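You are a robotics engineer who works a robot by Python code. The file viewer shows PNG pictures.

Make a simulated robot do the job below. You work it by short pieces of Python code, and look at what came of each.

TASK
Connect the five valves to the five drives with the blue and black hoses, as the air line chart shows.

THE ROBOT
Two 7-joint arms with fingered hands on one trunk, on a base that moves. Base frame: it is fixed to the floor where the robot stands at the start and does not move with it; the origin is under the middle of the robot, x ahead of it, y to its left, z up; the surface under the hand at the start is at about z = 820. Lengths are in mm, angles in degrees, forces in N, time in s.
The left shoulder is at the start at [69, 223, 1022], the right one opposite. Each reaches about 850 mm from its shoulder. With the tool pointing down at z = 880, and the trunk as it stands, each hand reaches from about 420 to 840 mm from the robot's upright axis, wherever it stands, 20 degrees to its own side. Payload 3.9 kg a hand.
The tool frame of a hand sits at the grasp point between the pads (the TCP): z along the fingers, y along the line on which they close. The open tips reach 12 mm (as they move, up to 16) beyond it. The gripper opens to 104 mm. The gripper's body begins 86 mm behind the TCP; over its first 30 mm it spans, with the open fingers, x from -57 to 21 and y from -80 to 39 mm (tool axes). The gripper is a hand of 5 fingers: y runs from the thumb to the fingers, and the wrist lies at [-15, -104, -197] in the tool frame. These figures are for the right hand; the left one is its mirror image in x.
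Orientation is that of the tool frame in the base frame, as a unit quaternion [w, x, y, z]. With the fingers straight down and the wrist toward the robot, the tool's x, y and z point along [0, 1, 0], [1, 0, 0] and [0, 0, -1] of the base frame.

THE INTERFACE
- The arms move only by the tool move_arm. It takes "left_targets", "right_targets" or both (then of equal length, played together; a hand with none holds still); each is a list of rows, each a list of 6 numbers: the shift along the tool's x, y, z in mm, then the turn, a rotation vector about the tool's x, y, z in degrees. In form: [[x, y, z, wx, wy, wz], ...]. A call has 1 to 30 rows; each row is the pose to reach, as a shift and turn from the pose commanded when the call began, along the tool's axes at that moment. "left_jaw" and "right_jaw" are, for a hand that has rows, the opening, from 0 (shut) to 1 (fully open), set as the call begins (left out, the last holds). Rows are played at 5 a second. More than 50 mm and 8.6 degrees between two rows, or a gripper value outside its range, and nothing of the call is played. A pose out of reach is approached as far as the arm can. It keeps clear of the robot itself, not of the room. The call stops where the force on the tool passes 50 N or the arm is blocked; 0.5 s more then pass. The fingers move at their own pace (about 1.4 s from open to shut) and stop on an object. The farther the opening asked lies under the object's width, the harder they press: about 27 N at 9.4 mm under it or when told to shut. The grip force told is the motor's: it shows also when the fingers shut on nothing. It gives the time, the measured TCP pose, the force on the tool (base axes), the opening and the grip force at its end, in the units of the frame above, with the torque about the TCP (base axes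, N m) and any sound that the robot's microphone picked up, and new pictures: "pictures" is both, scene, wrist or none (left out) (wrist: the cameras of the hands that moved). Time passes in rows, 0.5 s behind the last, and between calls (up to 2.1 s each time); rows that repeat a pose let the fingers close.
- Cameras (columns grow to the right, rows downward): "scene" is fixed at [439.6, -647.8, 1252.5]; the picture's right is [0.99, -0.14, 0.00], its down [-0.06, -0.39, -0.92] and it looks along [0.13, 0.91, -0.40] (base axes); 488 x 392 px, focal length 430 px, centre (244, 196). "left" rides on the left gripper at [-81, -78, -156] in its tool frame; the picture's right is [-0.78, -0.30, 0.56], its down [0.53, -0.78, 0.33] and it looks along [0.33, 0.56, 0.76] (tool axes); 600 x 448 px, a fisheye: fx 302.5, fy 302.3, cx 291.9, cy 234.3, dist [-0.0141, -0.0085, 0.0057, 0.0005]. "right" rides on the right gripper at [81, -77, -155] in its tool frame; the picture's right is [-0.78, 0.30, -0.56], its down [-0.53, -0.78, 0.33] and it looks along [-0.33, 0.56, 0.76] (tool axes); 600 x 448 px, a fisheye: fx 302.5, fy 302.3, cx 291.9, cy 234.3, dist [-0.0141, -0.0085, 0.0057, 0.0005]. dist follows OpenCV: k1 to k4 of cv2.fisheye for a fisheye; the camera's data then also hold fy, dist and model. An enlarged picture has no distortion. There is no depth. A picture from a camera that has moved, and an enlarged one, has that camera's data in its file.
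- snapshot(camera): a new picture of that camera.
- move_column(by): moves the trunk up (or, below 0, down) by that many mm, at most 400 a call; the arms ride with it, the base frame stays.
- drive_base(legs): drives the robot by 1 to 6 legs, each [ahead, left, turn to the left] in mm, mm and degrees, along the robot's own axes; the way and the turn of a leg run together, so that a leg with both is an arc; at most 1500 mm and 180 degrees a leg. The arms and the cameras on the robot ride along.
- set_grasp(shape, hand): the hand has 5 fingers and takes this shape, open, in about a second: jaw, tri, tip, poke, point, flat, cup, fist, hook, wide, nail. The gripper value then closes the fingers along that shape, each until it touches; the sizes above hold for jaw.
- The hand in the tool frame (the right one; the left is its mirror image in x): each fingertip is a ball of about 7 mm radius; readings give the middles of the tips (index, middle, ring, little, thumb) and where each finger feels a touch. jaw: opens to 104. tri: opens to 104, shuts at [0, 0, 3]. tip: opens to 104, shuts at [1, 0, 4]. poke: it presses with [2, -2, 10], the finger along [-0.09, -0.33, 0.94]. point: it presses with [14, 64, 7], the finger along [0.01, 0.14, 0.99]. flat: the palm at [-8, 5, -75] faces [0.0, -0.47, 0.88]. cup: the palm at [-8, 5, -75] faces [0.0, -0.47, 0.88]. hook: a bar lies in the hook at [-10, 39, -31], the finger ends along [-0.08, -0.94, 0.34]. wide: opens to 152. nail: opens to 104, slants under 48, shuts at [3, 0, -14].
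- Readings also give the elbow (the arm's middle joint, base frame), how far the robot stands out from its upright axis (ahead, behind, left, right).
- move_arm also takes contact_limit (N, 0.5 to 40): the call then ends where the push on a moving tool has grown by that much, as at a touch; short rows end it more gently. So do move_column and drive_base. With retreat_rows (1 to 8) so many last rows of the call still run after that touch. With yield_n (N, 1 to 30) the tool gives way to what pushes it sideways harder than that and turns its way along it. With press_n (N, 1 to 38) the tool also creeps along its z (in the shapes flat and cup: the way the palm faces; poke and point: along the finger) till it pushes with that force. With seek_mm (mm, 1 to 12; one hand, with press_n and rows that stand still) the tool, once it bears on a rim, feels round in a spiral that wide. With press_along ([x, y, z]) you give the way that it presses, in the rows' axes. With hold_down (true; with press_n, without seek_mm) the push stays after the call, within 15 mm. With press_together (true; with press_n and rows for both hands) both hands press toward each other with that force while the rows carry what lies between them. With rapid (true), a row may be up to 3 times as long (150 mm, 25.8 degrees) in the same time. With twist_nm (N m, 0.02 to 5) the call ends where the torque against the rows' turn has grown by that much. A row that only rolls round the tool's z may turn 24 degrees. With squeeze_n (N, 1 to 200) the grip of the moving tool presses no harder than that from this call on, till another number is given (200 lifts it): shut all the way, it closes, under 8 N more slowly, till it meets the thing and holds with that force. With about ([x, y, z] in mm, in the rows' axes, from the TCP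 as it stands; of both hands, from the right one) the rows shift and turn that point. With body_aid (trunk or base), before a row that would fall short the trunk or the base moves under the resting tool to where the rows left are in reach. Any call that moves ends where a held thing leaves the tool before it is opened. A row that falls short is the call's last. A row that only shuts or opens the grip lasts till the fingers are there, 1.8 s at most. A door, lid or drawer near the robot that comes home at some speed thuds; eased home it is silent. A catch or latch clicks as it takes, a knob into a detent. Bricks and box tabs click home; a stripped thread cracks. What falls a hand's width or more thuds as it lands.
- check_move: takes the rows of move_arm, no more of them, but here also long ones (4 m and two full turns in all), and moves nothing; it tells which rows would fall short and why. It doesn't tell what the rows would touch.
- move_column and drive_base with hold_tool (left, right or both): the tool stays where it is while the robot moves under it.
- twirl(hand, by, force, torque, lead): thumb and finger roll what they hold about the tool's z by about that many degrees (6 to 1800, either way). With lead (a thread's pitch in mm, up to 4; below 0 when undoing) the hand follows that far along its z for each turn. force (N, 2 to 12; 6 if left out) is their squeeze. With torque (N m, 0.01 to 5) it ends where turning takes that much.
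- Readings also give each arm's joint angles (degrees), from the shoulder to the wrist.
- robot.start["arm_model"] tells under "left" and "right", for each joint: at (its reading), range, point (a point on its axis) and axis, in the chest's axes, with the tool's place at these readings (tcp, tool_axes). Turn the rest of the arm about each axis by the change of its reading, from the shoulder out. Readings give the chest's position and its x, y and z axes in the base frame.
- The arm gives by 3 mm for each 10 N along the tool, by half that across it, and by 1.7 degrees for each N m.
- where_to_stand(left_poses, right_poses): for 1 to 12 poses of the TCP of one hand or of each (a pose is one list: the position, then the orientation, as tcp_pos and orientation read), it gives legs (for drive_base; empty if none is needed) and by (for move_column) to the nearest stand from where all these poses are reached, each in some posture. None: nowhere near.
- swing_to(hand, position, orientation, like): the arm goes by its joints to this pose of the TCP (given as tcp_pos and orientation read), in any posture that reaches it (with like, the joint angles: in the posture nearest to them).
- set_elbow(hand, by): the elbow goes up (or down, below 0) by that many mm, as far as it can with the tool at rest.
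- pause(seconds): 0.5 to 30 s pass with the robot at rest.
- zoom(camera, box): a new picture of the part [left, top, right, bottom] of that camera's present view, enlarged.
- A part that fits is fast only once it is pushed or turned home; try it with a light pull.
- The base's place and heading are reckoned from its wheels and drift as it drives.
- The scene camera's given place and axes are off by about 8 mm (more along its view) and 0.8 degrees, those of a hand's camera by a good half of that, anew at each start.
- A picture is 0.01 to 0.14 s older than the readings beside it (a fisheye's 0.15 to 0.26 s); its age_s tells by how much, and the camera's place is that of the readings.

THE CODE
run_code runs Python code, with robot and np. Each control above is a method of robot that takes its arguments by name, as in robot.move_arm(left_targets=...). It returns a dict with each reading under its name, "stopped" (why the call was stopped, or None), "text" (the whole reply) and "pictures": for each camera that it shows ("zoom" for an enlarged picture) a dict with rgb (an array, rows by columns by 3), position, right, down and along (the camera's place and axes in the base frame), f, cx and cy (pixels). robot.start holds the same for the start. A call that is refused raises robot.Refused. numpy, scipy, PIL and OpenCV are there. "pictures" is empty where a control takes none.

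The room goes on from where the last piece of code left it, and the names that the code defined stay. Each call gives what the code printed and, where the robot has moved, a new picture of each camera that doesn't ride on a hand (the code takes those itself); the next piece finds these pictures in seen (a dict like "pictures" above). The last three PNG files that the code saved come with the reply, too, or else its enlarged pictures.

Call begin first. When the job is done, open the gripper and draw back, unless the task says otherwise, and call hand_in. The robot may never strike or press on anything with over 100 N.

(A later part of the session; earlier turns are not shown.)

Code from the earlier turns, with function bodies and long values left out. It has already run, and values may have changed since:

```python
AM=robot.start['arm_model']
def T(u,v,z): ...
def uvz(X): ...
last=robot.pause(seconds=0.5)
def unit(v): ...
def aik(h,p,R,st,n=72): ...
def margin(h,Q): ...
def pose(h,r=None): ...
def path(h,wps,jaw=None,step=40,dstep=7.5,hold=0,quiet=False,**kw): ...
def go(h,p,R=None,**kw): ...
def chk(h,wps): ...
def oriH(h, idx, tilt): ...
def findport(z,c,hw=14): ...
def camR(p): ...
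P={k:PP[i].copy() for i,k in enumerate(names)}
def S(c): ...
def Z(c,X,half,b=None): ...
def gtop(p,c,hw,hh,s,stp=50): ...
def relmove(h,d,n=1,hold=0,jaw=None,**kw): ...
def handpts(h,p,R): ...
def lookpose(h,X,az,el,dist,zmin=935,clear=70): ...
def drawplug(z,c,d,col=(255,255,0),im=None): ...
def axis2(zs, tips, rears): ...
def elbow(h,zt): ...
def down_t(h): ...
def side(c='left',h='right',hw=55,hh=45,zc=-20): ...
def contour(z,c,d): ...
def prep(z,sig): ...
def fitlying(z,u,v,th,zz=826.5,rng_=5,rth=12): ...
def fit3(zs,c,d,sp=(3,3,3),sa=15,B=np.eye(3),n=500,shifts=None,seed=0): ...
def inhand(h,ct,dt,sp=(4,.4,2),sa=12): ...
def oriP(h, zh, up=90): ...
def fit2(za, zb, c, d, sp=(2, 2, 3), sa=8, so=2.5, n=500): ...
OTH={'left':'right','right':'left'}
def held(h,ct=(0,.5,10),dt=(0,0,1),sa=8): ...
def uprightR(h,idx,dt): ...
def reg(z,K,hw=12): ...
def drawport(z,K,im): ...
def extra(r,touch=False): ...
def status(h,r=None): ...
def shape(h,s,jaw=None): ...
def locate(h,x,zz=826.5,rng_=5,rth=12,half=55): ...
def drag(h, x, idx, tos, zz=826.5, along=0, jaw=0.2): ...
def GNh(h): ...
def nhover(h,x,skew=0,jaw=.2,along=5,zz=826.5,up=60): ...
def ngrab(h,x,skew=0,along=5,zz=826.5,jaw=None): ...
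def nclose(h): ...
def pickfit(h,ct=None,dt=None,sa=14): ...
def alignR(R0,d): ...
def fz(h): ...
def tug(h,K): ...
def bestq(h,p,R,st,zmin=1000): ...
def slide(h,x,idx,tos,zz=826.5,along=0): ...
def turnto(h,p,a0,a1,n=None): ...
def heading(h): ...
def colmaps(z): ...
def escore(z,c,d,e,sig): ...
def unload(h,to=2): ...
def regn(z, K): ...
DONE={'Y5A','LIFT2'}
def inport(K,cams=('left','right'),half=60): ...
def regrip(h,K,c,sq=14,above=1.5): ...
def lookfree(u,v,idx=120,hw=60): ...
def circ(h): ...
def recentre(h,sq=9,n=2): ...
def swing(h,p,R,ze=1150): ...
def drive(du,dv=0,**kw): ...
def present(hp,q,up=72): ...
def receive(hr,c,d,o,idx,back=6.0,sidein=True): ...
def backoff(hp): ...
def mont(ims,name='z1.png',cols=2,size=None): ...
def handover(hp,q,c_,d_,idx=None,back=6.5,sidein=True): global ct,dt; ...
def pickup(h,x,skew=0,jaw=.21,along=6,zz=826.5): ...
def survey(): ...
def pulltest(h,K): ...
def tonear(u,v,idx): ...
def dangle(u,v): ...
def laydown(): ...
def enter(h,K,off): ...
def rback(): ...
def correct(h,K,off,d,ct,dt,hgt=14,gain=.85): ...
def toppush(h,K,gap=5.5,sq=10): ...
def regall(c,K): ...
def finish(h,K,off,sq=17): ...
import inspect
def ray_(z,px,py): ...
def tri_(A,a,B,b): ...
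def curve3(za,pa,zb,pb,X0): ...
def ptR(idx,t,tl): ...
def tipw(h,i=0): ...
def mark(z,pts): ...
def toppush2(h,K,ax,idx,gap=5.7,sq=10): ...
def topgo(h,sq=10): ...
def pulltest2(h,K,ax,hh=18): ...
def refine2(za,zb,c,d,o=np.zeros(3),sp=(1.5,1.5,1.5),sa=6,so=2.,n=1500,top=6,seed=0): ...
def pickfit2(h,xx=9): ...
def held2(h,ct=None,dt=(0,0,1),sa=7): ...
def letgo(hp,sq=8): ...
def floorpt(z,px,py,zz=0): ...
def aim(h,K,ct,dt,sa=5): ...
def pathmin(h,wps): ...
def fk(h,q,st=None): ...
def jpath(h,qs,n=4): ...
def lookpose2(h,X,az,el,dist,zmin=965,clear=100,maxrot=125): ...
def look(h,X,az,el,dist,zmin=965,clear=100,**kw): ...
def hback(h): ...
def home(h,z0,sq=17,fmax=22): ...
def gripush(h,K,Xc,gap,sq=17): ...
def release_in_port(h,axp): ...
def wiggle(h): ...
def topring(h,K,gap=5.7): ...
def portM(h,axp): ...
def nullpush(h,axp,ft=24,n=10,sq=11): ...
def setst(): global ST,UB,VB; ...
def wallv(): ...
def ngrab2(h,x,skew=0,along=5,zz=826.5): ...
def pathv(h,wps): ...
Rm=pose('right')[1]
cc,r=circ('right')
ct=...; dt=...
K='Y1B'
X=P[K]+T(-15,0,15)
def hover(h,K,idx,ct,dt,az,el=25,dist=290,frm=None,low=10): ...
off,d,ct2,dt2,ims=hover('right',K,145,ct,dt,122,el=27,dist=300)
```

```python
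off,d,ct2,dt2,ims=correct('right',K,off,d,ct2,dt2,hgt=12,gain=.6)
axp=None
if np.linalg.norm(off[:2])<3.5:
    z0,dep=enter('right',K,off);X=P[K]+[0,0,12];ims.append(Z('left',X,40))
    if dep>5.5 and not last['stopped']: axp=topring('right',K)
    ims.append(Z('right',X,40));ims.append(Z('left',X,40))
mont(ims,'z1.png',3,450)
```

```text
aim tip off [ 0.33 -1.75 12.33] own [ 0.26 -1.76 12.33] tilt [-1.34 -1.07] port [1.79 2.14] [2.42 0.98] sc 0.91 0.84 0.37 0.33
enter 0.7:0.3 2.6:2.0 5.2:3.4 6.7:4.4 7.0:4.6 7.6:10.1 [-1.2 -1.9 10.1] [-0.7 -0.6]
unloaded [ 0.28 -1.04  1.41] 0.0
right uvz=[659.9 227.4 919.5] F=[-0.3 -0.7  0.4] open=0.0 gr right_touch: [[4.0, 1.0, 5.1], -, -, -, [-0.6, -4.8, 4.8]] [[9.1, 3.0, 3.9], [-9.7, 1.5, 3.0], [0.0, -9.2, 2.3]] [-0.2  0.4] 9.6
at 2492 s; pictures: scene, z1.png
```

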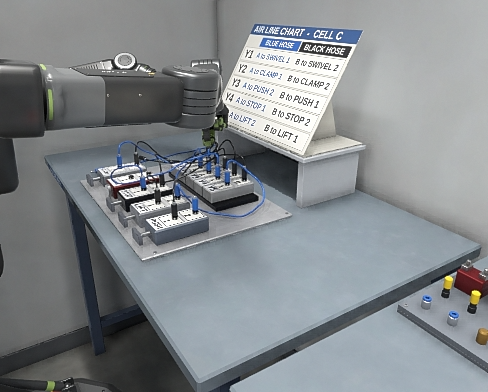

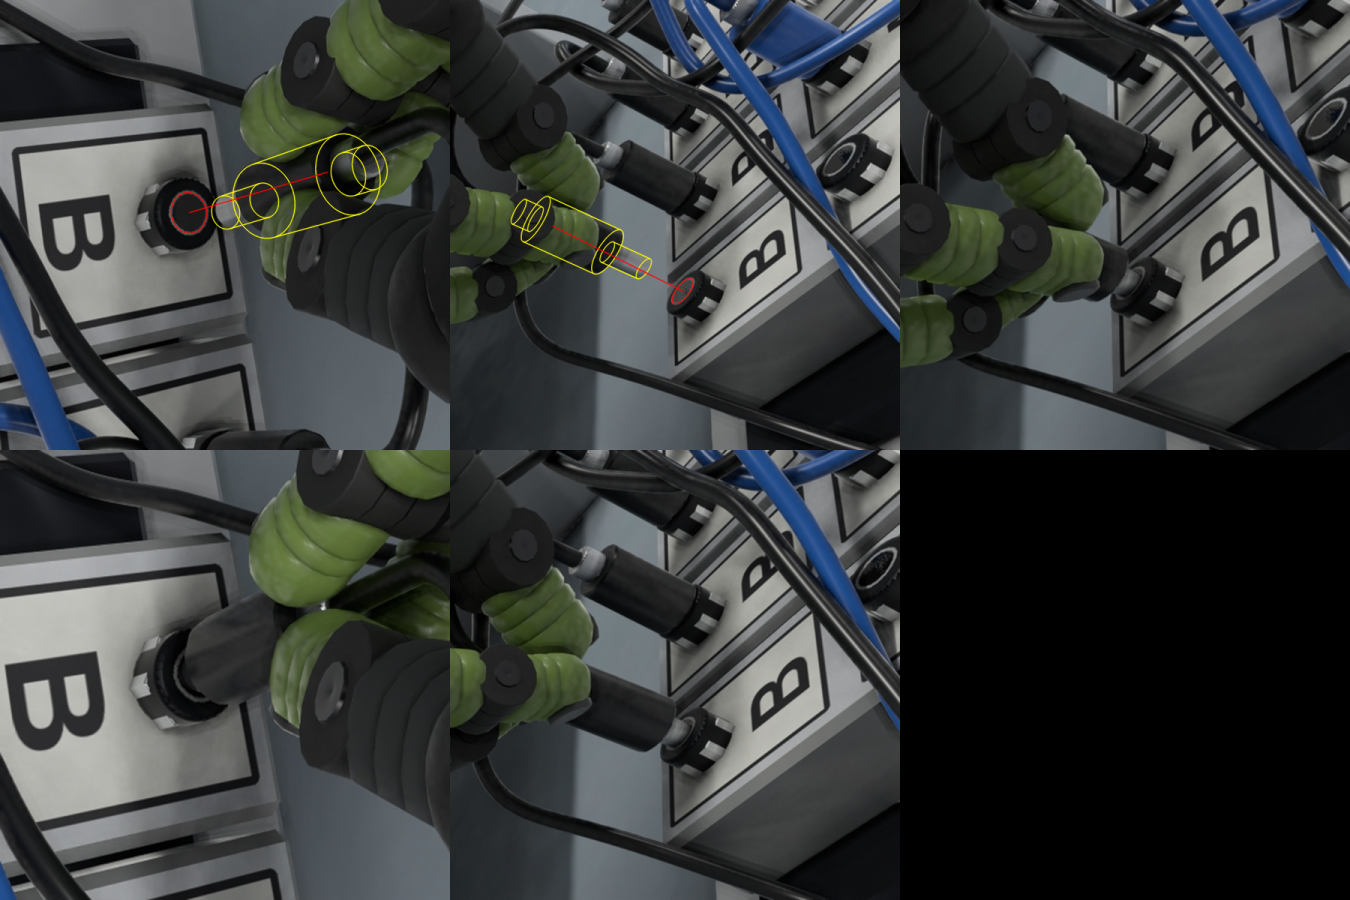

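```python
def topgo2(h,axp,n=18):
    log=[];z0=pose(h)[0][2]
    for i in range(n):
        M,F,rz=portM(h,axp);dl=np.clip(np.array([M[1]/rz,-M[0]/rz])*.3,-1.2,1.2)*(F[2]>4)
        dz=-2.5 if F[2]<11 else -1.6 if F[2]<23 else -.5
        relmove(h,[dl[0],dl[1],dz],2,hold=3,jaw=0,squeeze_n=float(np.clip(F[2]+2,4,10)))
        M,F,rz=portM(h,axp);log.append('%.1f:%.0f(%.2f)'%(z0-pose(h)[0][2],F[2],np.linalg.norm(M[:2])))
        if 'snap' in last['text']: print(' '.join(log));return True
        if F[2]>28 or z0-pose(h)[0][2]>15 or (last['stopped'] and 'left the tool' not in last['stopped']): break
    print(' '.join(log));return False
Rm=pose('right')[1];axp=axp+Rm@[1,-.3,0]
relmove('right',Rm@[1,.5,0],1,hold=3,jaw=0,squeeze_n=4);print(extra(last,True))
ok=topgo2('right',axp);print(ok,status('right'),extra(last,True))
ims=[Z(c_,X,40) for c_ in('right','left')]
if ok: ims.append(pulltest2('right',K,axp));DONE.add(K)
mont(ims,'z1.png',3,450)
```

```text
right_touch: [[4.5, 0.3, 4.9], [-4.0, -0.9, 5.8], -, -, [-0.3, -4.8, 4.5]]
   >> heard: snap
0.5:4(0.03) -0.3:8(0.07) 0.9:9(0.17) 1.1:12(0.19) 1.7:13(0.07) 2.0:15(0.07) 2.2:18(0.11) 2.3:19(0.05) 3.1:22(0.05) 3.2:22(0.08) 9.5:20(0.04)
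True right uvz=[658.2 224.1 907.9] F=[-2.3 -2.9 19.9] open=0.0 grip=5.1 q=[ 86  -1 -89  59  79 -51   7] elb=[ 443 -122 1121] right_touch: [[5.8, 1.3, 5.7], [-4.3, -0.4, 3.2], -, -, [-1.4, -2.3, 4.4]] | heard: snap
unloaded [-1.56 -1.17  0.43] 0.0
right uvz=[658.6 226.7 898.8] F=[-0.3 -0.6  0.1] open=4.3 grip=9.9 q=[ 85  -2 -88  58  79 -50   6] elb=[ 440 -120 1114] (array([-1.59, -1.47]), np.float64(11.038834916023209))
pull [-1.2 -1.1 -7.1] rise 0.7 [-1.5 -0.7]
right uvz=[ 659.   227.9 1012.4] F=[ 0.   0.  -0.4] open=23.0 grip=0.1 q=[ 94  -3 -82  58  84 -60   5] elb=[ 444 -119 1172]
at 2525 s; pictures: scene, z1.png
```

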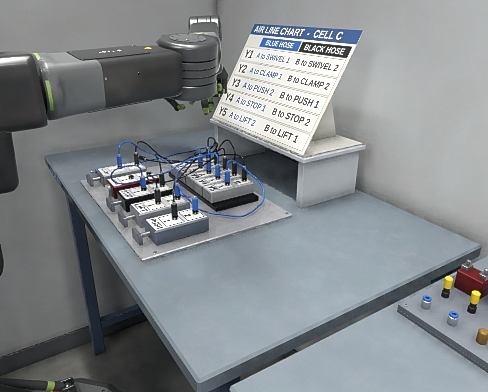

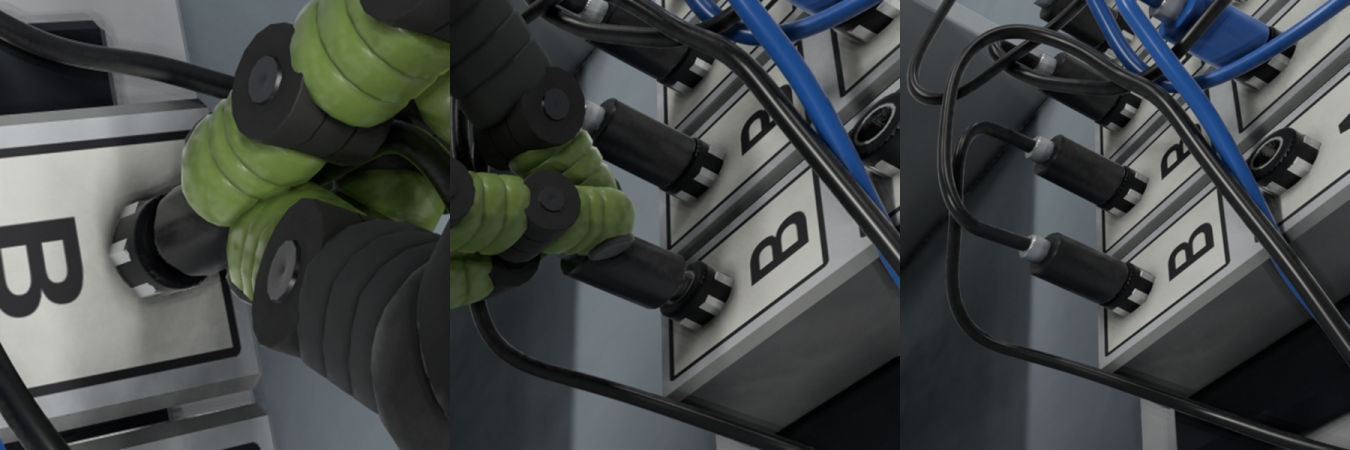

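```python
go('right',T(600,40,1090),oriH('right',155,0))
def lback(v=400):
    p,Rm=pose('left');wps=[(p+T(-30,30,50),Rm),(T(UB+480,v,1050),oriH('left',265,0))]
    zm,cl,um=pathmin('left',wps);t=chk('left',wps)
    if zm<950 or 'fall short' in t or pathv('left',wps)>660: print('lback',zm,cl,um,t[:200]);return False
    path('left',wps);print(status('left'),wallv());return True
def lookfreeL(u,v,idx=260,hw=60):
    R=oriH('left',idx,0);q=T(u,v,930)-R@[-45,-45,0]
    wps=[(q+[0,0,80],R),(q,R)];t=chk('left',wps)
    if 'fall short' in t: print(t[:200]);return []
    path('left',wps,step=30);elbow('left',1140);print(status('left'),wallv())
    b=S('left');Xs=T(u,v,826.5);z=Z('left',Xs,85,b)
    return [gtop(b,T(u,v-20,826.5),170,170,1.75),gtop(z,Xs,hw,hw,300/hw,10)]
if lback():
    drive(-82,0);setst()
    z,o_,s_=regall('right','Y1A');print(uvz(o_) if o_ is not None else None,s_)
    ims=lookfreeL(560,480)
    mont(ims,'z1.png',2,600)
```

```text
left uvz=[ 571.   398.4 1052.5] F=[ 0.1 -0.2  0.8] open=27.7 grip=0.1 q=[ 72  68 -47 113  70 -84  34] elb=[ 253  590 1127] 670.1848274418811
base [13.3 70. ] 24.3 
ST [   0.88   72.86 1163.5 ] 13.303681221080714 70.00758577445636
left fk err [-0.14 -0.09  0.77]
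right fk err [-1.46  0.28  1.14]
[ 4.62 -1.4   0.  ] 0.9023986458778381
left uvz=[612.  516.8 930. ] F=[ 0.4 -0.5 -0.7] open=27.7 grip=0.0 q=[ 83  62 -81  71  87 -52  -2] elb=[ 206  572 1138] 640.0075857744564
at 2535 s; pictures: scene, z1.png
```

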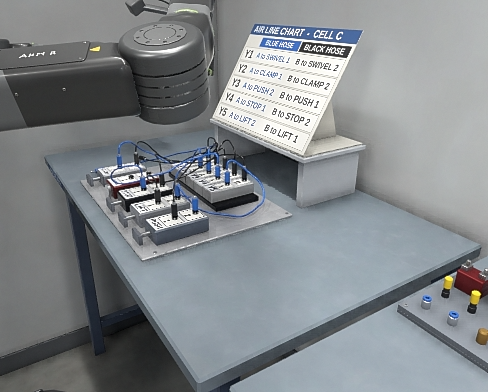

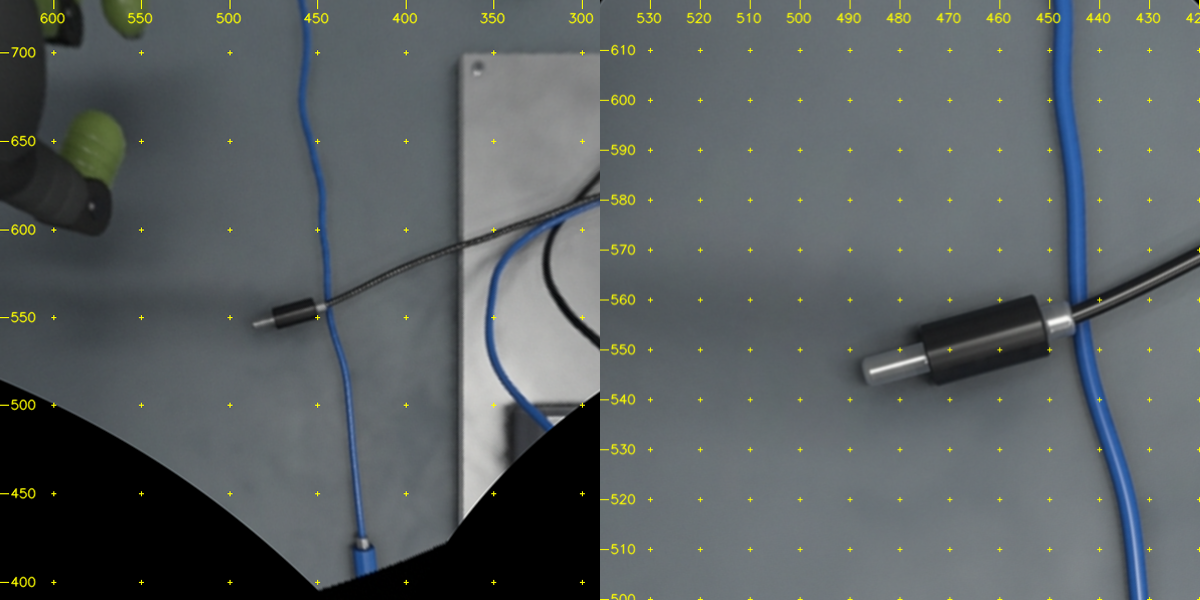

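```python
for k_ in P: P[k_]=P[k_]+T(4,-.5,0)
x,s,im=locate('left',(552,463,104),826.5,4,8)
def pickup2(h,x,skew=0,jaw=.2,along=6,zz=826.5):
    x1,s,im0=nhover(h,x,skew=skew,jaw=jaw,along=along,zz=zz)
    if s>.35 and np.hypot(*(x1[:2]-x[:2]))<4: x=x1
    else: print('keep first estimate')
    z0=ngrab2(h,x,skew,along,zz)
    if pose(h)[0][2]>zz-11.7:
        relmove(h,[0,0,0],1,hold=4,press_n=3.5);print(status(h))
        if pose(h)[0][2]>zz-11.2: print('too high');return None,None,[im0,z0]
    c_,d_,im=nclose(h)
    return c_,d_,[im0,z0,im]
c_,d_,ims=pickup2('left',x,along=6);print(wallv())
mont([im]+ims,'z1.png',2,450)
```

```text
plug [551.8 463.2 105.7] score 0.66
left uvz=[548.7 471.9 833.8] F=[ 0.3 -0.3  0.2] open=21.2 grip=0.0 q=[ 74  66 -88  95  48 -52  61] elb=[ 180  584 1116]
plug [551.5 459.8 104.5] score 0.58
   >> stopped in row 11 (left hand): contact
left uvz=[549.  469.3 812.1] F=[-0.9  0.1  1.4] open=20.9 grip=0.1 q=[ 71  65 -88  93  46 -50  62] elb=[ 186  583 1107] STOP left_touch: [[-5.6, 13.9, -7.7], -, -, -, -] | stopped in row 11 (left hand): contact
left uvz=[549.  469.7 811.8] F=[0.4 1.  3.2] open=8.3 grip=5.1 q=[ 71  65 -88  93  45 -50  62] elb=[ 186  583 1107] left_touch: [[-5.2, 9.0, -10.6], -, -, -, [-2.9, -6.9, -15.9]]
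left uvz=[549.1 468.4 821.4] F=[-0.1  0.4 -0.4] open=6.6 grip=12.8 q=[ 72  65 -88  94  46 -51  61] elb=[ 181  584 1108] left_touch: [[-4.0, 5.7, -13.9], -, -, -, [-2.5, -7.1, -15.3]]
inhand [ -8.11  -0.93 -11.76] [ 1.   -0.01 -0.04] 0.4
649.0075857744564
at 2549 s; pictures: scene, z1.png
```

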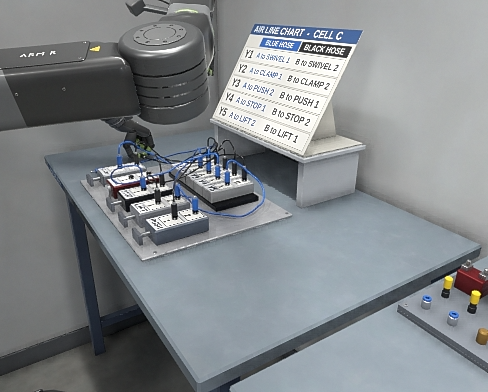

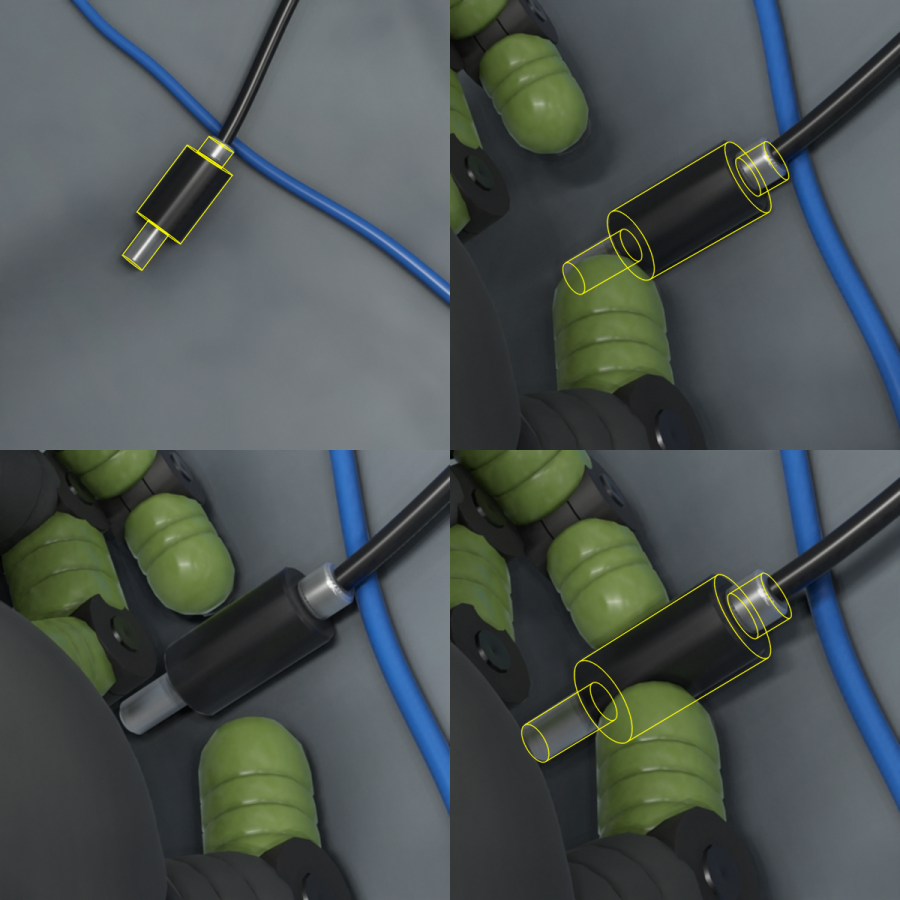

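```python
q=T(520,260,1020)
go('right',T(500,60,1090),oriH('right',160,0),jaw=.25)
ok=present('left',q);print(wallv())
go('right',q+T(-15,-125,70),oriH('right',160,0),jaw=.25);print(status('right'))
c,d,o,ims=pickfit2('left',9)
mont(ims,'z1.png',2,500)
```

```text
left uvz=[ 520.1  260.3 1019.7] F=[-0.4  0.1  0.4] open=6.5 grip=13.0 q=[ 57  68 -63 100 143 -29   8] elb=[ 159  592 1091]
663.0075857744564
right uvz=[ 503.8  135.7 1091.5] F=[ 0.6 -0.5 -0.2] open=27.8 grip=0.0 q=[ 98  17 -75  84  94 -70  -2] elb=[ 356 -230 1199]
pick c [ -7.97  -0.67 -11.34] d [ 1.    0.01 -0.04] world [ 519.88  268.73 1030.79] [ 0.04  0.34 -0.94] off [ 0.26 -0.1   0.07] scores 0.56 0.41
at 2555 s; pictures: scene, z1.png
```

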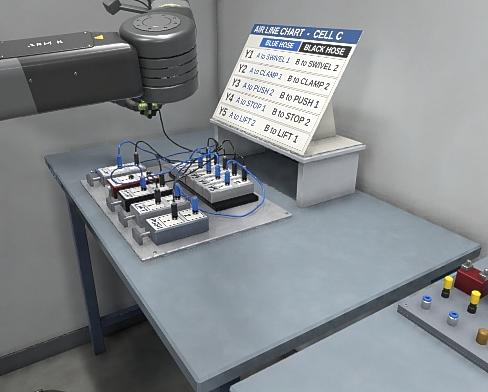

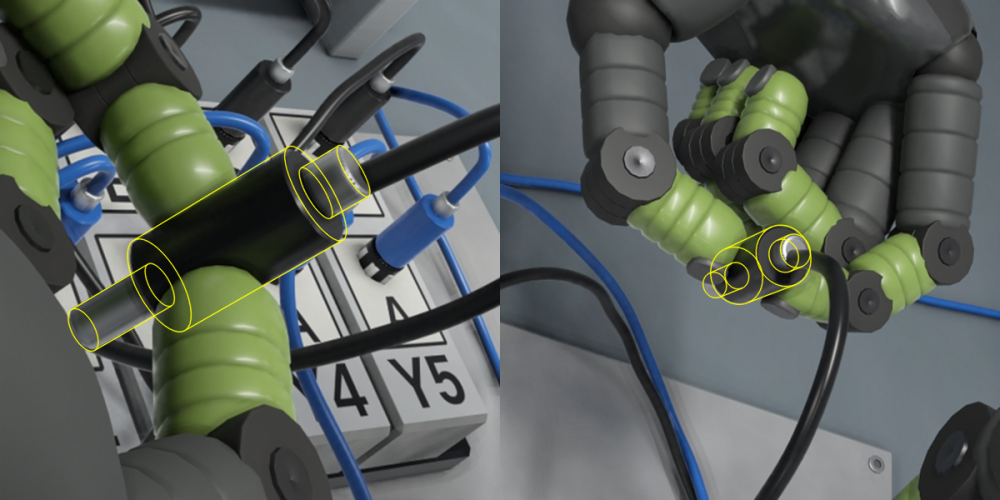

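```python
def ycentre(h):
    cc,r=circ(h)
    if abs(cc[1]-.8)>2.2 and r<13:
        Rm=pose(h)[1];relmove(h,[0,0,0],1,hold=3,jaw=.19);relmove(h,Rm@[cc[0]*.7,np.clip((cc[1]-.8)*.85,-3.6,3.6),.5],2,hold=1)
        relmove(h,[0,0,0],1,hold=6,jaw=0,squeeze_n=9);cc,r=circ(h);print(cc,r,status(h),extra(last,True))
    return abs(cc[0])<2.2 and 10.5<r<13
ok,ims=receive('right',c,d,o,178,5.0,True);print(ok)
if ok: ok=ycentre('right')
if ok:
    ct,dt,i3=letgo('left');ims+=i3
mont(ims,'z1.png',2,450)
```

```text
right uvz=[ 517.1  255.9 1059.2] F=[-0.2 -0.2 -0.3] open=27.8 grip=0.0 q=[ 85   4 -68  70 101 -55 -32] elb=[ 360 -160 1128]
recv fit [1.41 2.38 0.24] [ 0.02  0.36 -0.93] 0.46 picker view [ 0.04  0.35 -0.93] 0.49
  circ [ 1.3 -4.7] 10.6 0.0
right uvz=[ 521.2  270.2 1041.1] F=[-0.2  1.3  1.6] open=0.0 grip=9.3 q=[ 83   2 -68  66 100 -54 -34] elb=[ 360 -145 1116] left_touch: [[-4.0, 7.7, -14.8], -, -, -, [-2.8, -6.8, -15.3]] | right_touch: [[6.4, 0.4, 4.9], [-7.9, -1.2, 10.6], -, -, [-0.1, -9.4, 4.6]]
True
[ 0.53 -1.73] 11.42282857203166 right uvz=[ 520.3  267.7 1039.6] F=[-0.1  2.   1.9] open=0.2 grip=9.1 q=[ 83   2 -68  67 100 -54 -34] elb=[ 365 -147 1117] left_touch: [[-3.5, 6.7, -13.6], -, -, -, [-4.0, -8.5, -14.6]] | right_touch: [[8.2, 1.2, 4.8], [-10.2, 2.2, 9.9], -, -, [-0.9, -7.6, 4.2]]
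right uvz=[ 521.8  265.1 1038.6] F=[-0.1 -0.1 -0.2] open=0.2 grip=5.5 q=[ 83   2 -68  67 100 -55 -34] elb=[ 361 -147 1115] right_touch: [[7.0, -0.7, 4.0], [-5.2, 2.2, 4.0], -, -, [-0.9, -5.2, 3.5]] circ [-0.7 -2.4] 10.4
held c [-0.76 -2.84 11.54] d [ 0.02 -0.09  1.  ] tip [-0.22 -5.   35.94] off [-1.23 -1.    0.64] scores 0.30 0.45
at 2573 s; pictures: scene, z1.png
```

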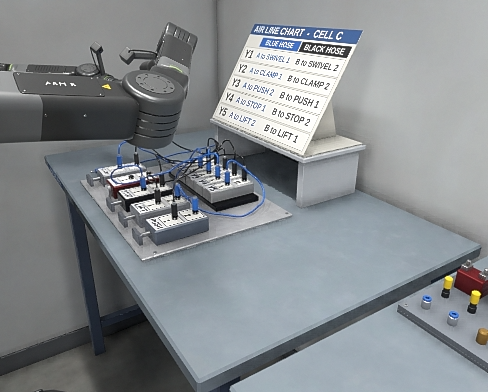

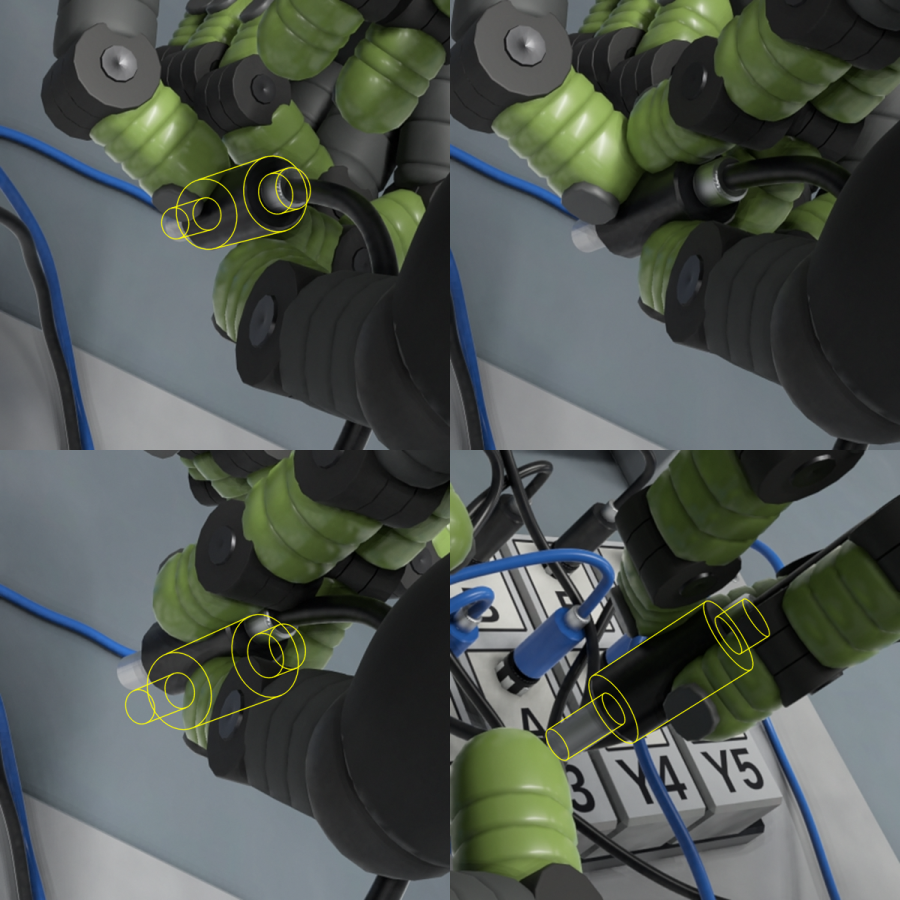

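```python
ct,dt,ims=held2('right',(1,1.5,12.5),(0.05,.03,1),sa=6)
print(last['right_fingertips'],status('right'))
mont(ims,'z1.png',2,600)
```

```text
held c [ 2.54  1.82 12.14] d [ 0.02 -0.09  1.  ] tip [ 3.14 -0.47 36.53] off [ 0.14 -1.29  1.79] scores 0.27 0.42
[[9.0, 1.3, 3.5], [-9.7, 2.9, 4.1], [-24.8, -4.0, -65.5], [-37.1, -6.0, -69.7], [-3.4, -12.5, 2.5]] right uvz=[ 521.8  265.1 1038.6] F=[-0.1 -0.1 -0.2] open=0.2 grip=5.5 q=[ 83   2 -68  67 100 -55 -34] elb=[ 361 -147 1115]
at 2573 s; pictures: z1.png
```

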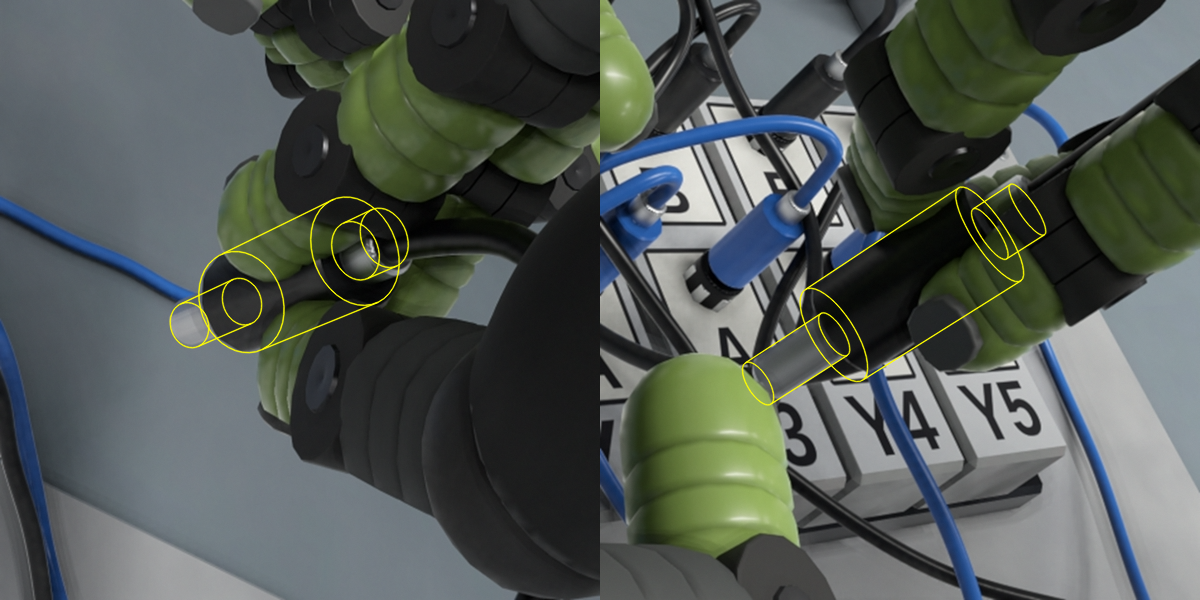

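```python
tip=ct+24.5*dt;dt=unit(np.array([.045,-.05,1]));ct=tip-24.5*dt
backoff('left');print(wallv());K='SWIVEL2'
for i in (150,165,180,195):
    RL=uprightR('right',i,dt);q_=P[K]-RL@(ct+24.5*dt);print(i,np.round(bestq('right',q_,RL,ST)[0]),end='; ')
off,d,ct2,dt2,ims=hover('right',K,170,ct,dt,126,el=30,dist=300,frm=T(-9,9,0),low=7)
mont(ims+[S('left'),S('right')],'z1.png',2,500)
```

```text
left uvz=[ 474.5  447.1 1040.1] F=[-0.3 -0.3  0. ] open=28.0 grip=0.0 q=[ 58  78 -38 101  96 -70   9] elb=[ 114  612 1135]
681.0075857744564
150 31.0; 165 31.0; 180 29.0; 195 25.0; right uvz=[486.1 220.2 920.5] F=[ 0.6  0.1 -0.3] open=0.2 grip=5.4 q=[ 82   8 -85  81  83 -52 -10] elb=[ 359 -178 1106] [ 1.3 -0.5]
left uvz=[513.4 385.2 984. ] F=[-0.4  0.2 -0.4] open=28.0 grip=0.0 q=[ 33  82 -36 110 121 -24 -77] elb=[  81  614 1122]
wall 686.0075857744564
aim tip off [ 2.78  2.02 12.61] own [ 2.21  1.62 12.61] tilt [-0.16  3.5 ] port [-1.1   1.04] None sc 0.94 0.16 0.28 0.37
at 2585 s; pictures: scene, z1.png
```

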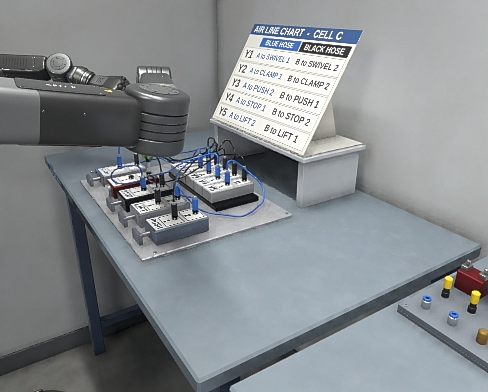

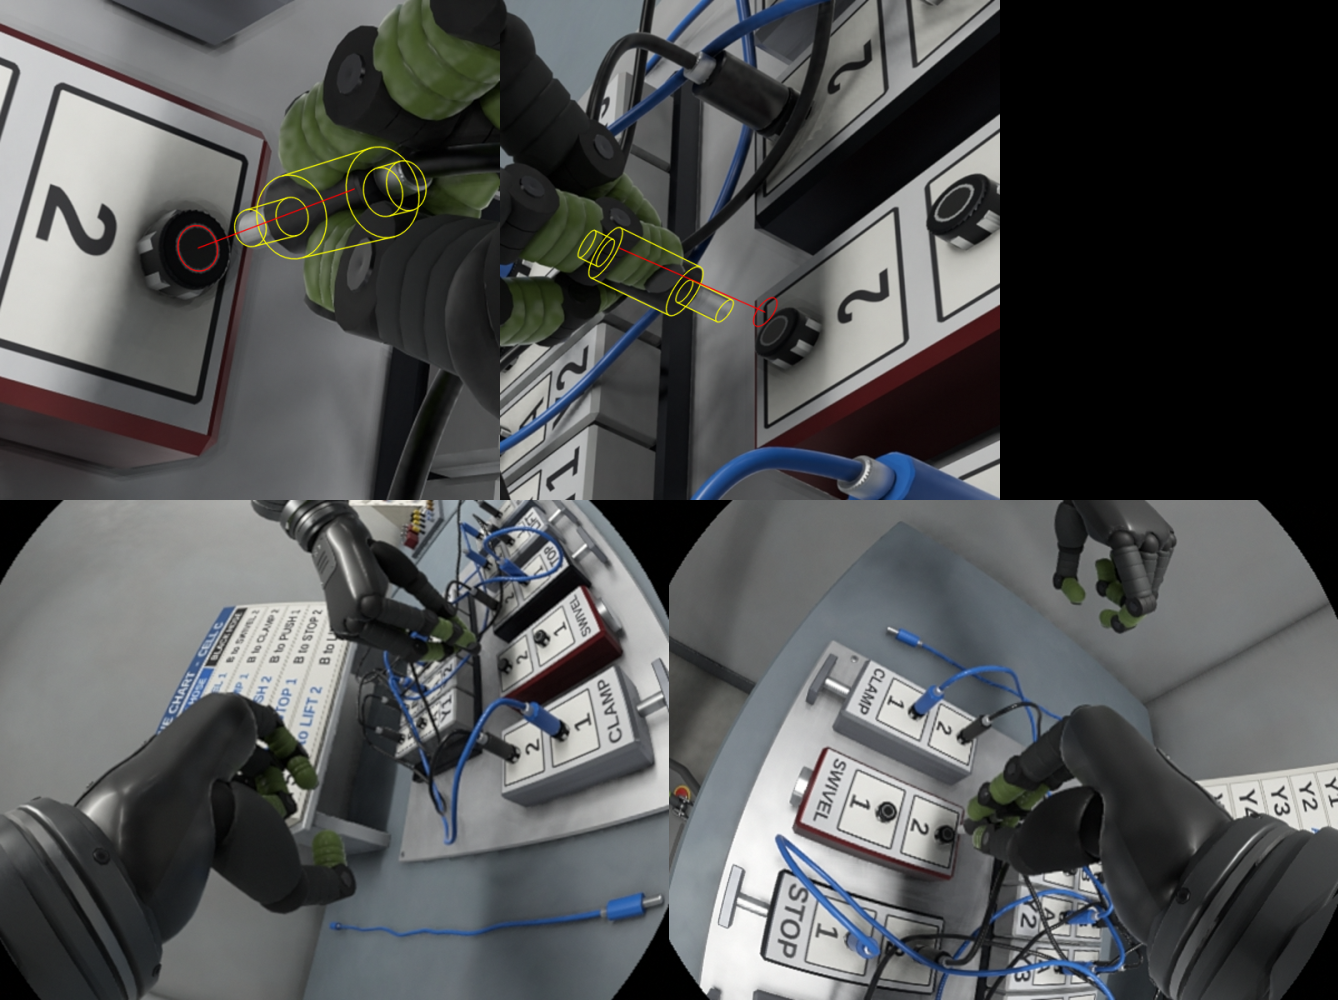

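```python
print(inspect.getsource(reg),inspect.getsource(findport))
z=Z('left',P[K]+[0,0,18],50);X_,s_=findport(z,P[K],16);print(uvz(X_-P[K]) if X_ is not None else None,s_)
```

```text
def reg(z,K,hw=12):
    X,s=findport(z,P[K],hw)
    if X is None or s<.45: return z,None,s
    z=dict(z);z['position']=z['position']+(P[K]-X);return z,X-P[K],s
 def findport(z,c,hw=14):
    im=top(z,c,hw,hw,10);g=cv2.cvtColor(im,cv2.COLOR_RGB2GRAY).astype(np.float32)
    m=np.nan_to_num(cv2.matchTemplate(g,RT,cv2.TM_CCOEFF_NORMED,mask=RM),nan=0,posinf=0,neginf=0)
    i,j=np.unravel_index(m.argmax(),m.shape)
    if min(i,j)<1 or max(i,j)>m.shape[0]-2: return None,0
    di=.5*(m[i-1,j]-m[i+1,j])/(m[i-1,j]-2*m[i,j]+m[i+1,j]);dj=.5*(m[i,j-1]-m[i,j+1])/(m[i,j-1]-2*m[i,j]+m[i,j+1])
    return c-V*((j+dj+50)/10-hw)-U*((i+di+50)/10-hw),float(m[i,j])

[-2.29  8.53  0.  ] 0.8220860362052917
at 2585 s; pictures: 3203_zoom.png
```

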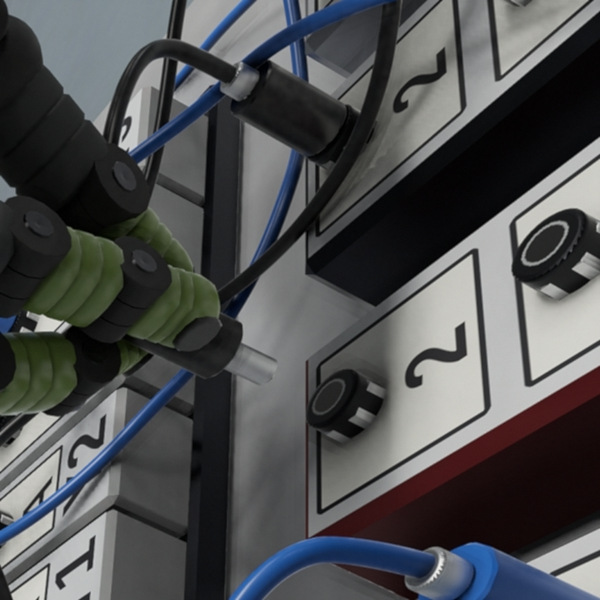

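```python
reg.__defaults__=(17,)
off,d,ct2,dt2,i0=aim('right',K,ct,dt,sa=4)
off,d,ct2,dt2,ims=correct('right',K,off,d,ct2,dt2,hgt=11,gain=.5)
axp=None
if np.linalg.norm(off[:2])<3.2:
    z0,dep=enter('right',K,off);X=P[K]+[0,0,12];ims.append(Z('left',X,40))
    if dep>5.5 and not last['stopped']: axp=topring('right',K)
    ims.append(Z('right',X,40));ims.append(Z('left',X,40))
mont(ims,'z1.png',3,450)
```

```text
aim tip off [-0.41  1.58 15.12] own [ 0.79  2.43 15.12] tilt [-0.52  5.78] port [-1.1   1.04] [-2.29  8.54] sc 0.94 0.82 0.30 0.37
aim tip off [-0.06  0.77 11.5 ] own [-0.45  0.53 11.5 ] tilt [-3.7   1.83] port [-0.62 -0.24] [-1.89  1.88] sc 0.92 0.91 0.34 0.37
enter -0.6:0.1 2.5:2.4 2.7:2.5 4.9:4.6 6.9:4.8 7.8:7.4 [-0.7 -1.8  7.4] [-0.7  3.7]
unloaded [-1.67 -0.45  1.01] 0.2
right uvz=[487.2 221.9 911.7] F=[-0.2 -0.7  0.3] open=0.2 gr right_touch: [[4.6, 3.2, 3.7], -, -, -, [-0.3, -2.9, 3.6]] [[8.8, 6.2, 3.8], [-8.9, 1.8, 3.2], [0.8, -8.6, 3.7]] [0.7 1. ] 9.6
at 2601 s; pictures: scene, z1.png
```

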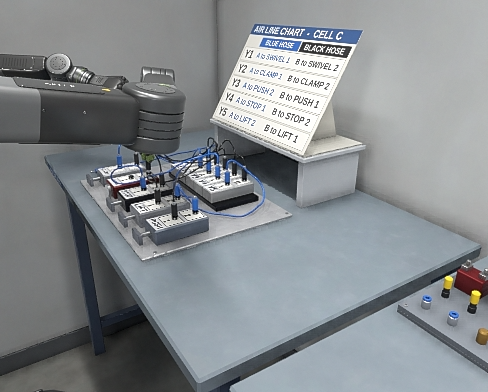

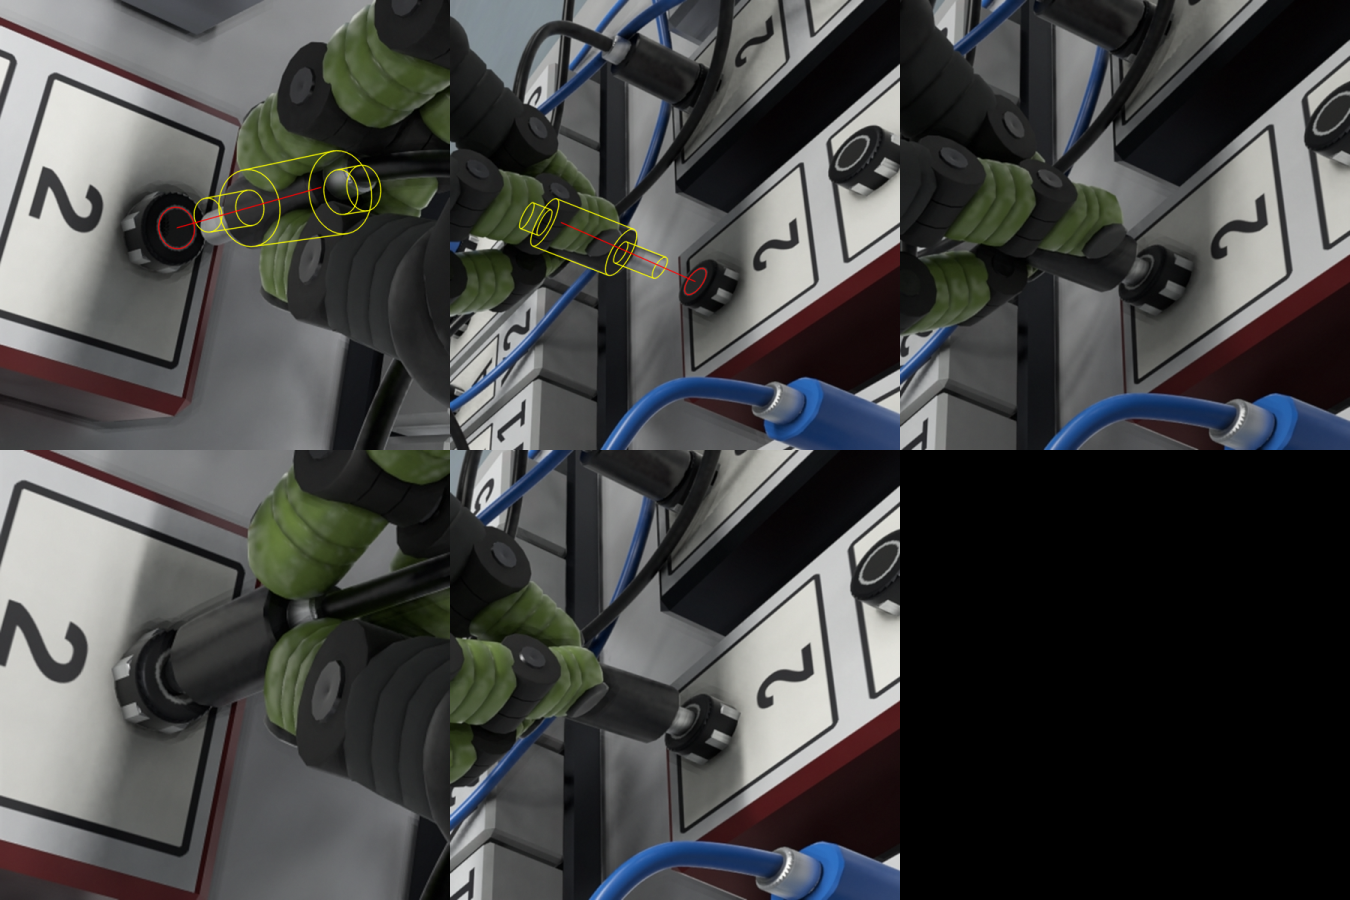

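```python
Rm=pose('right')[1];axp=axp+Rm@[1.3,-.6,0]
relmove('right',Rm@[1.8,1,0],1,hold=3,jaw=0,squeeze_n=4);print(extra(last,True),circ('right'))
ok=topgo2('right',axp);print(ok,status('right'),extra(last,True))
ims=[Z(c_,X,40) for c_ in('right','left')]
if ok: ims.append(pulltest2('right',K,axp));DONE.add(K)
mont(ims,'z1.png',3,450)
```

```text
right_touch: [[4.1, 4.0, 3.5], -, -, -, [0.0, -1.2, 4.6]] (array([0.56, 1.55]), np.float64(9.461777403278633))
   >> heard: snap
0.5:2(0.07) 1.7:5(0.09) 1.5:9(0.16) 1.6:14(0.14) 1.7:15(0.12) 1.8:16(0.07) 2.3:20(0.15) 1.7:22(0.09) 2.6:24(0.09) 2.8:24(0.07) 4.5:25(0.11) 4.1:22(0.08) 9.6:19(0.10)
True right uvz=[483.6 218.  900.7] F=[-1.7 -2.3 19.1] open=0.2 grip=10.4 q=[ 80   6 -85  77  85 -53 -13] elb=[ 356 -170 1096] right_touch: [[6.2, 5.4, 7.1], [-5.3, 0.5, 7.0], -, -, [-0.5, -0.4, 4.3]] | heard: snap
unloaded [-1.89 -0.49  1.56] 0.2
right uvz=[484.7 222.2 891.5] F=[-0.1 -1.   0.2] open=1.5 grip=6.8 q=[ 80   5 -85  76  84 -54 -13] elb=[ 355 -162 1093] (array([ 0.92, -0.18]), np.float64(11.42708202797139))
pull [ 0.4 -1.9 -3.4] rise 0.3 [0.8 0.4]
right uvz=[ 485.3  221.8 1003.2] F=[0.1 0.6 0.2] open=22.3 grip=0.1 q=[ 90   5 -80  77  92 -62 -10] elb=[ 362 -162 1155]
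at 2634 s; pictures: scene, z1.png
```

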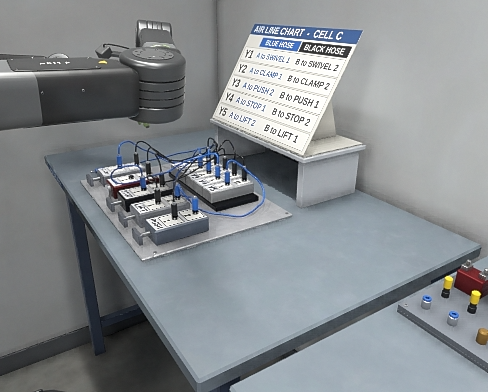

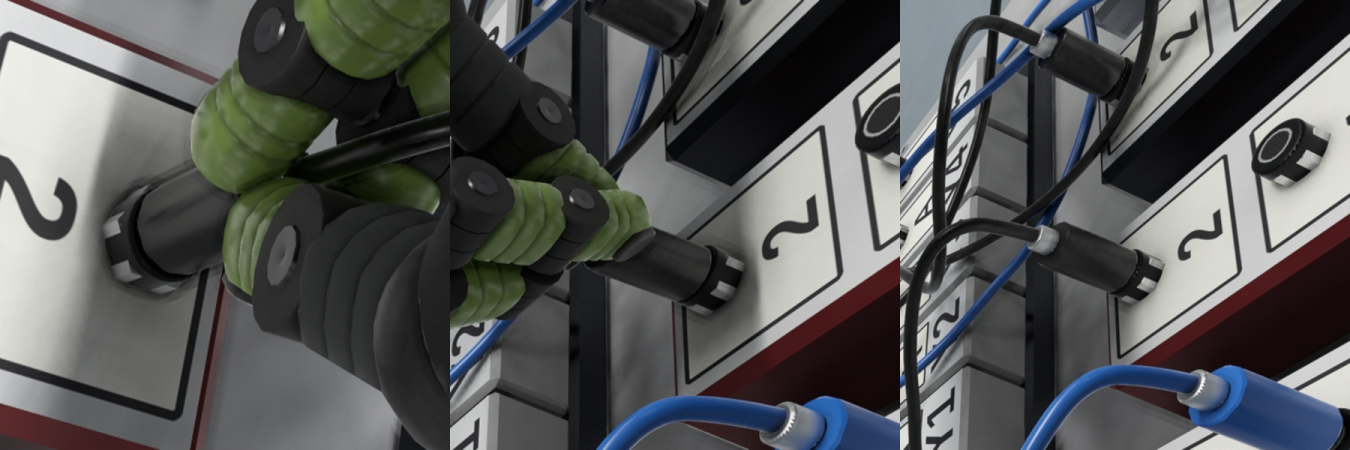

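```python
go('right',T(560,120,1070),oriH('right',130,0))
b=S('right');i0=gtop(b,T(590,215,890),110,110,2.6);i1=Z('right',P['Y1A']+[0,0,15],60)
go('right',T(500,0,1080),oriH('right',140,0))
COL='blue'
ims=[i0,i1]
if lback(430):
    wps=[(T(440,430,1010),oriH('left',220,0)),(T(415,420,940),oriH('left',180,0))];t=chk('left',wps);print(t[:100],pathv('left',wps))
    if 'fall short' not in t:
        path('left',wps);print(status('left'),wallv())
        x,s,im=locate('left',(410,421,183),826.5,8,12);ims.append(im)
mont(ims,'z1.png',3,500)
```

```text
left uvz=[ 494.   428.7 1048.8] F=[-0.3  0.5 -0.6] open=28.0 grip=0.1 q=[-17 125  13 110  99 -37  32] elb=[ 125  558 1341] 638.0075857744564
every row is in reach
left fingertips at the last pose, as now bent (base frame): [[212.0, 535.0, 95 528
left uvz=[415.9 422.  940.5] F=[ 0.6 -0.1 -0.1] open=28.0 grip=0.0 q=[-48 111  34  95 142 -64 -88] elb=[ 151  593 1234] 666.0075857744564
plug [409.6 423.2 185.6] score 0.67
at 2643 s; pictures: scene, z1.png
```

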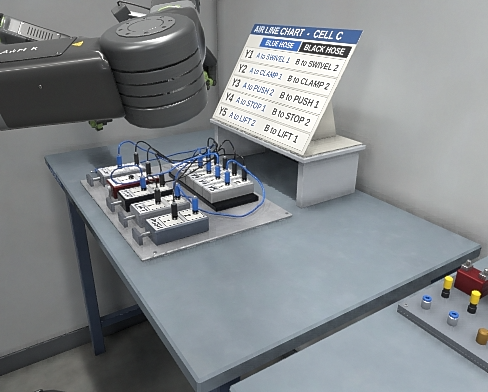

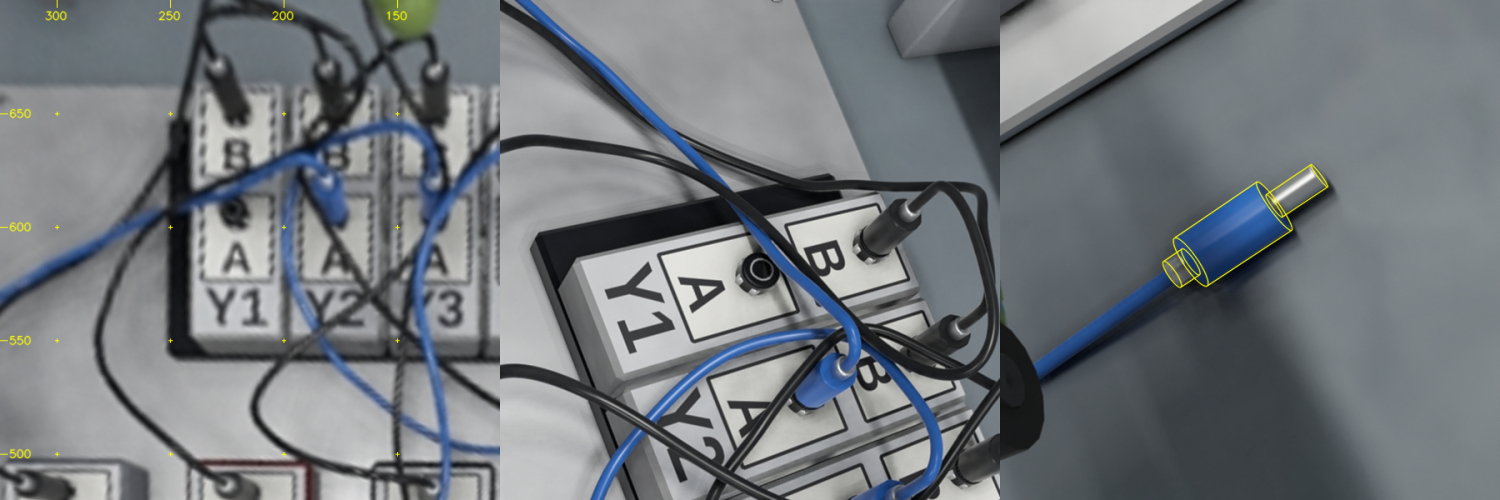

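```python
print([list(r) for r in AM['left']['range']])
wps=[(T(440,400,1030),oriH('left',215,0)),(T(510,330,1130),oriH('left',245,0))];print(chk('left',wps)[:100])
path('left',wps);print(status('left'),wallv())
p,Rm=pose('left');Q,E=aik('left',p,Rm,ST,120);k=(Q[:,5]<0)&(Q[:,1]<85)&(Q[:,2]<0);Q,E=Q[k],E[k]
i=np.argmin(abs(E[:,2]-1200)-margin('left',Q));qt=Q[i];print(qt.round(0),uvz(E[i]).round(0))
wps=jpath('left',[qt],12);print(pathmin('left',wps),pathv('left',wps),[uvz(w[0]).round(0).tolist() for w in wps[::3]])
```

```text
[[-66.0, 170.0], [-23.0, 147.0], [-147.0, 147.0], [2.0, 144.0], [-164.0, 164.0], [-115.0, 115.0], [-172.0, 172.0]]
every row is in reach
left fingertips at the last pose, as now bent (base frame): [[350.0, 507.0, 11
left uvz=[ 508.   327.4 1128.8] F=[-0.3  0.1  0. ] open=28.0 grip=0.0 q=[-21 136  27 102 126 -42   5] elb=[ 152  516 1377] 597.0075857744564
[102.  60. -72. 103.  89. -79.  19.] [ 215.  568. 1199.]
(1076, 274, 556) 589 [[495.0, 398.0, 1151.0], [442.0, 519.0, 1140.0], [449.0, 495.0, 1087.0], [490.0, 392.0, 1090.0]]
at 2646 s; pictures: scene
```

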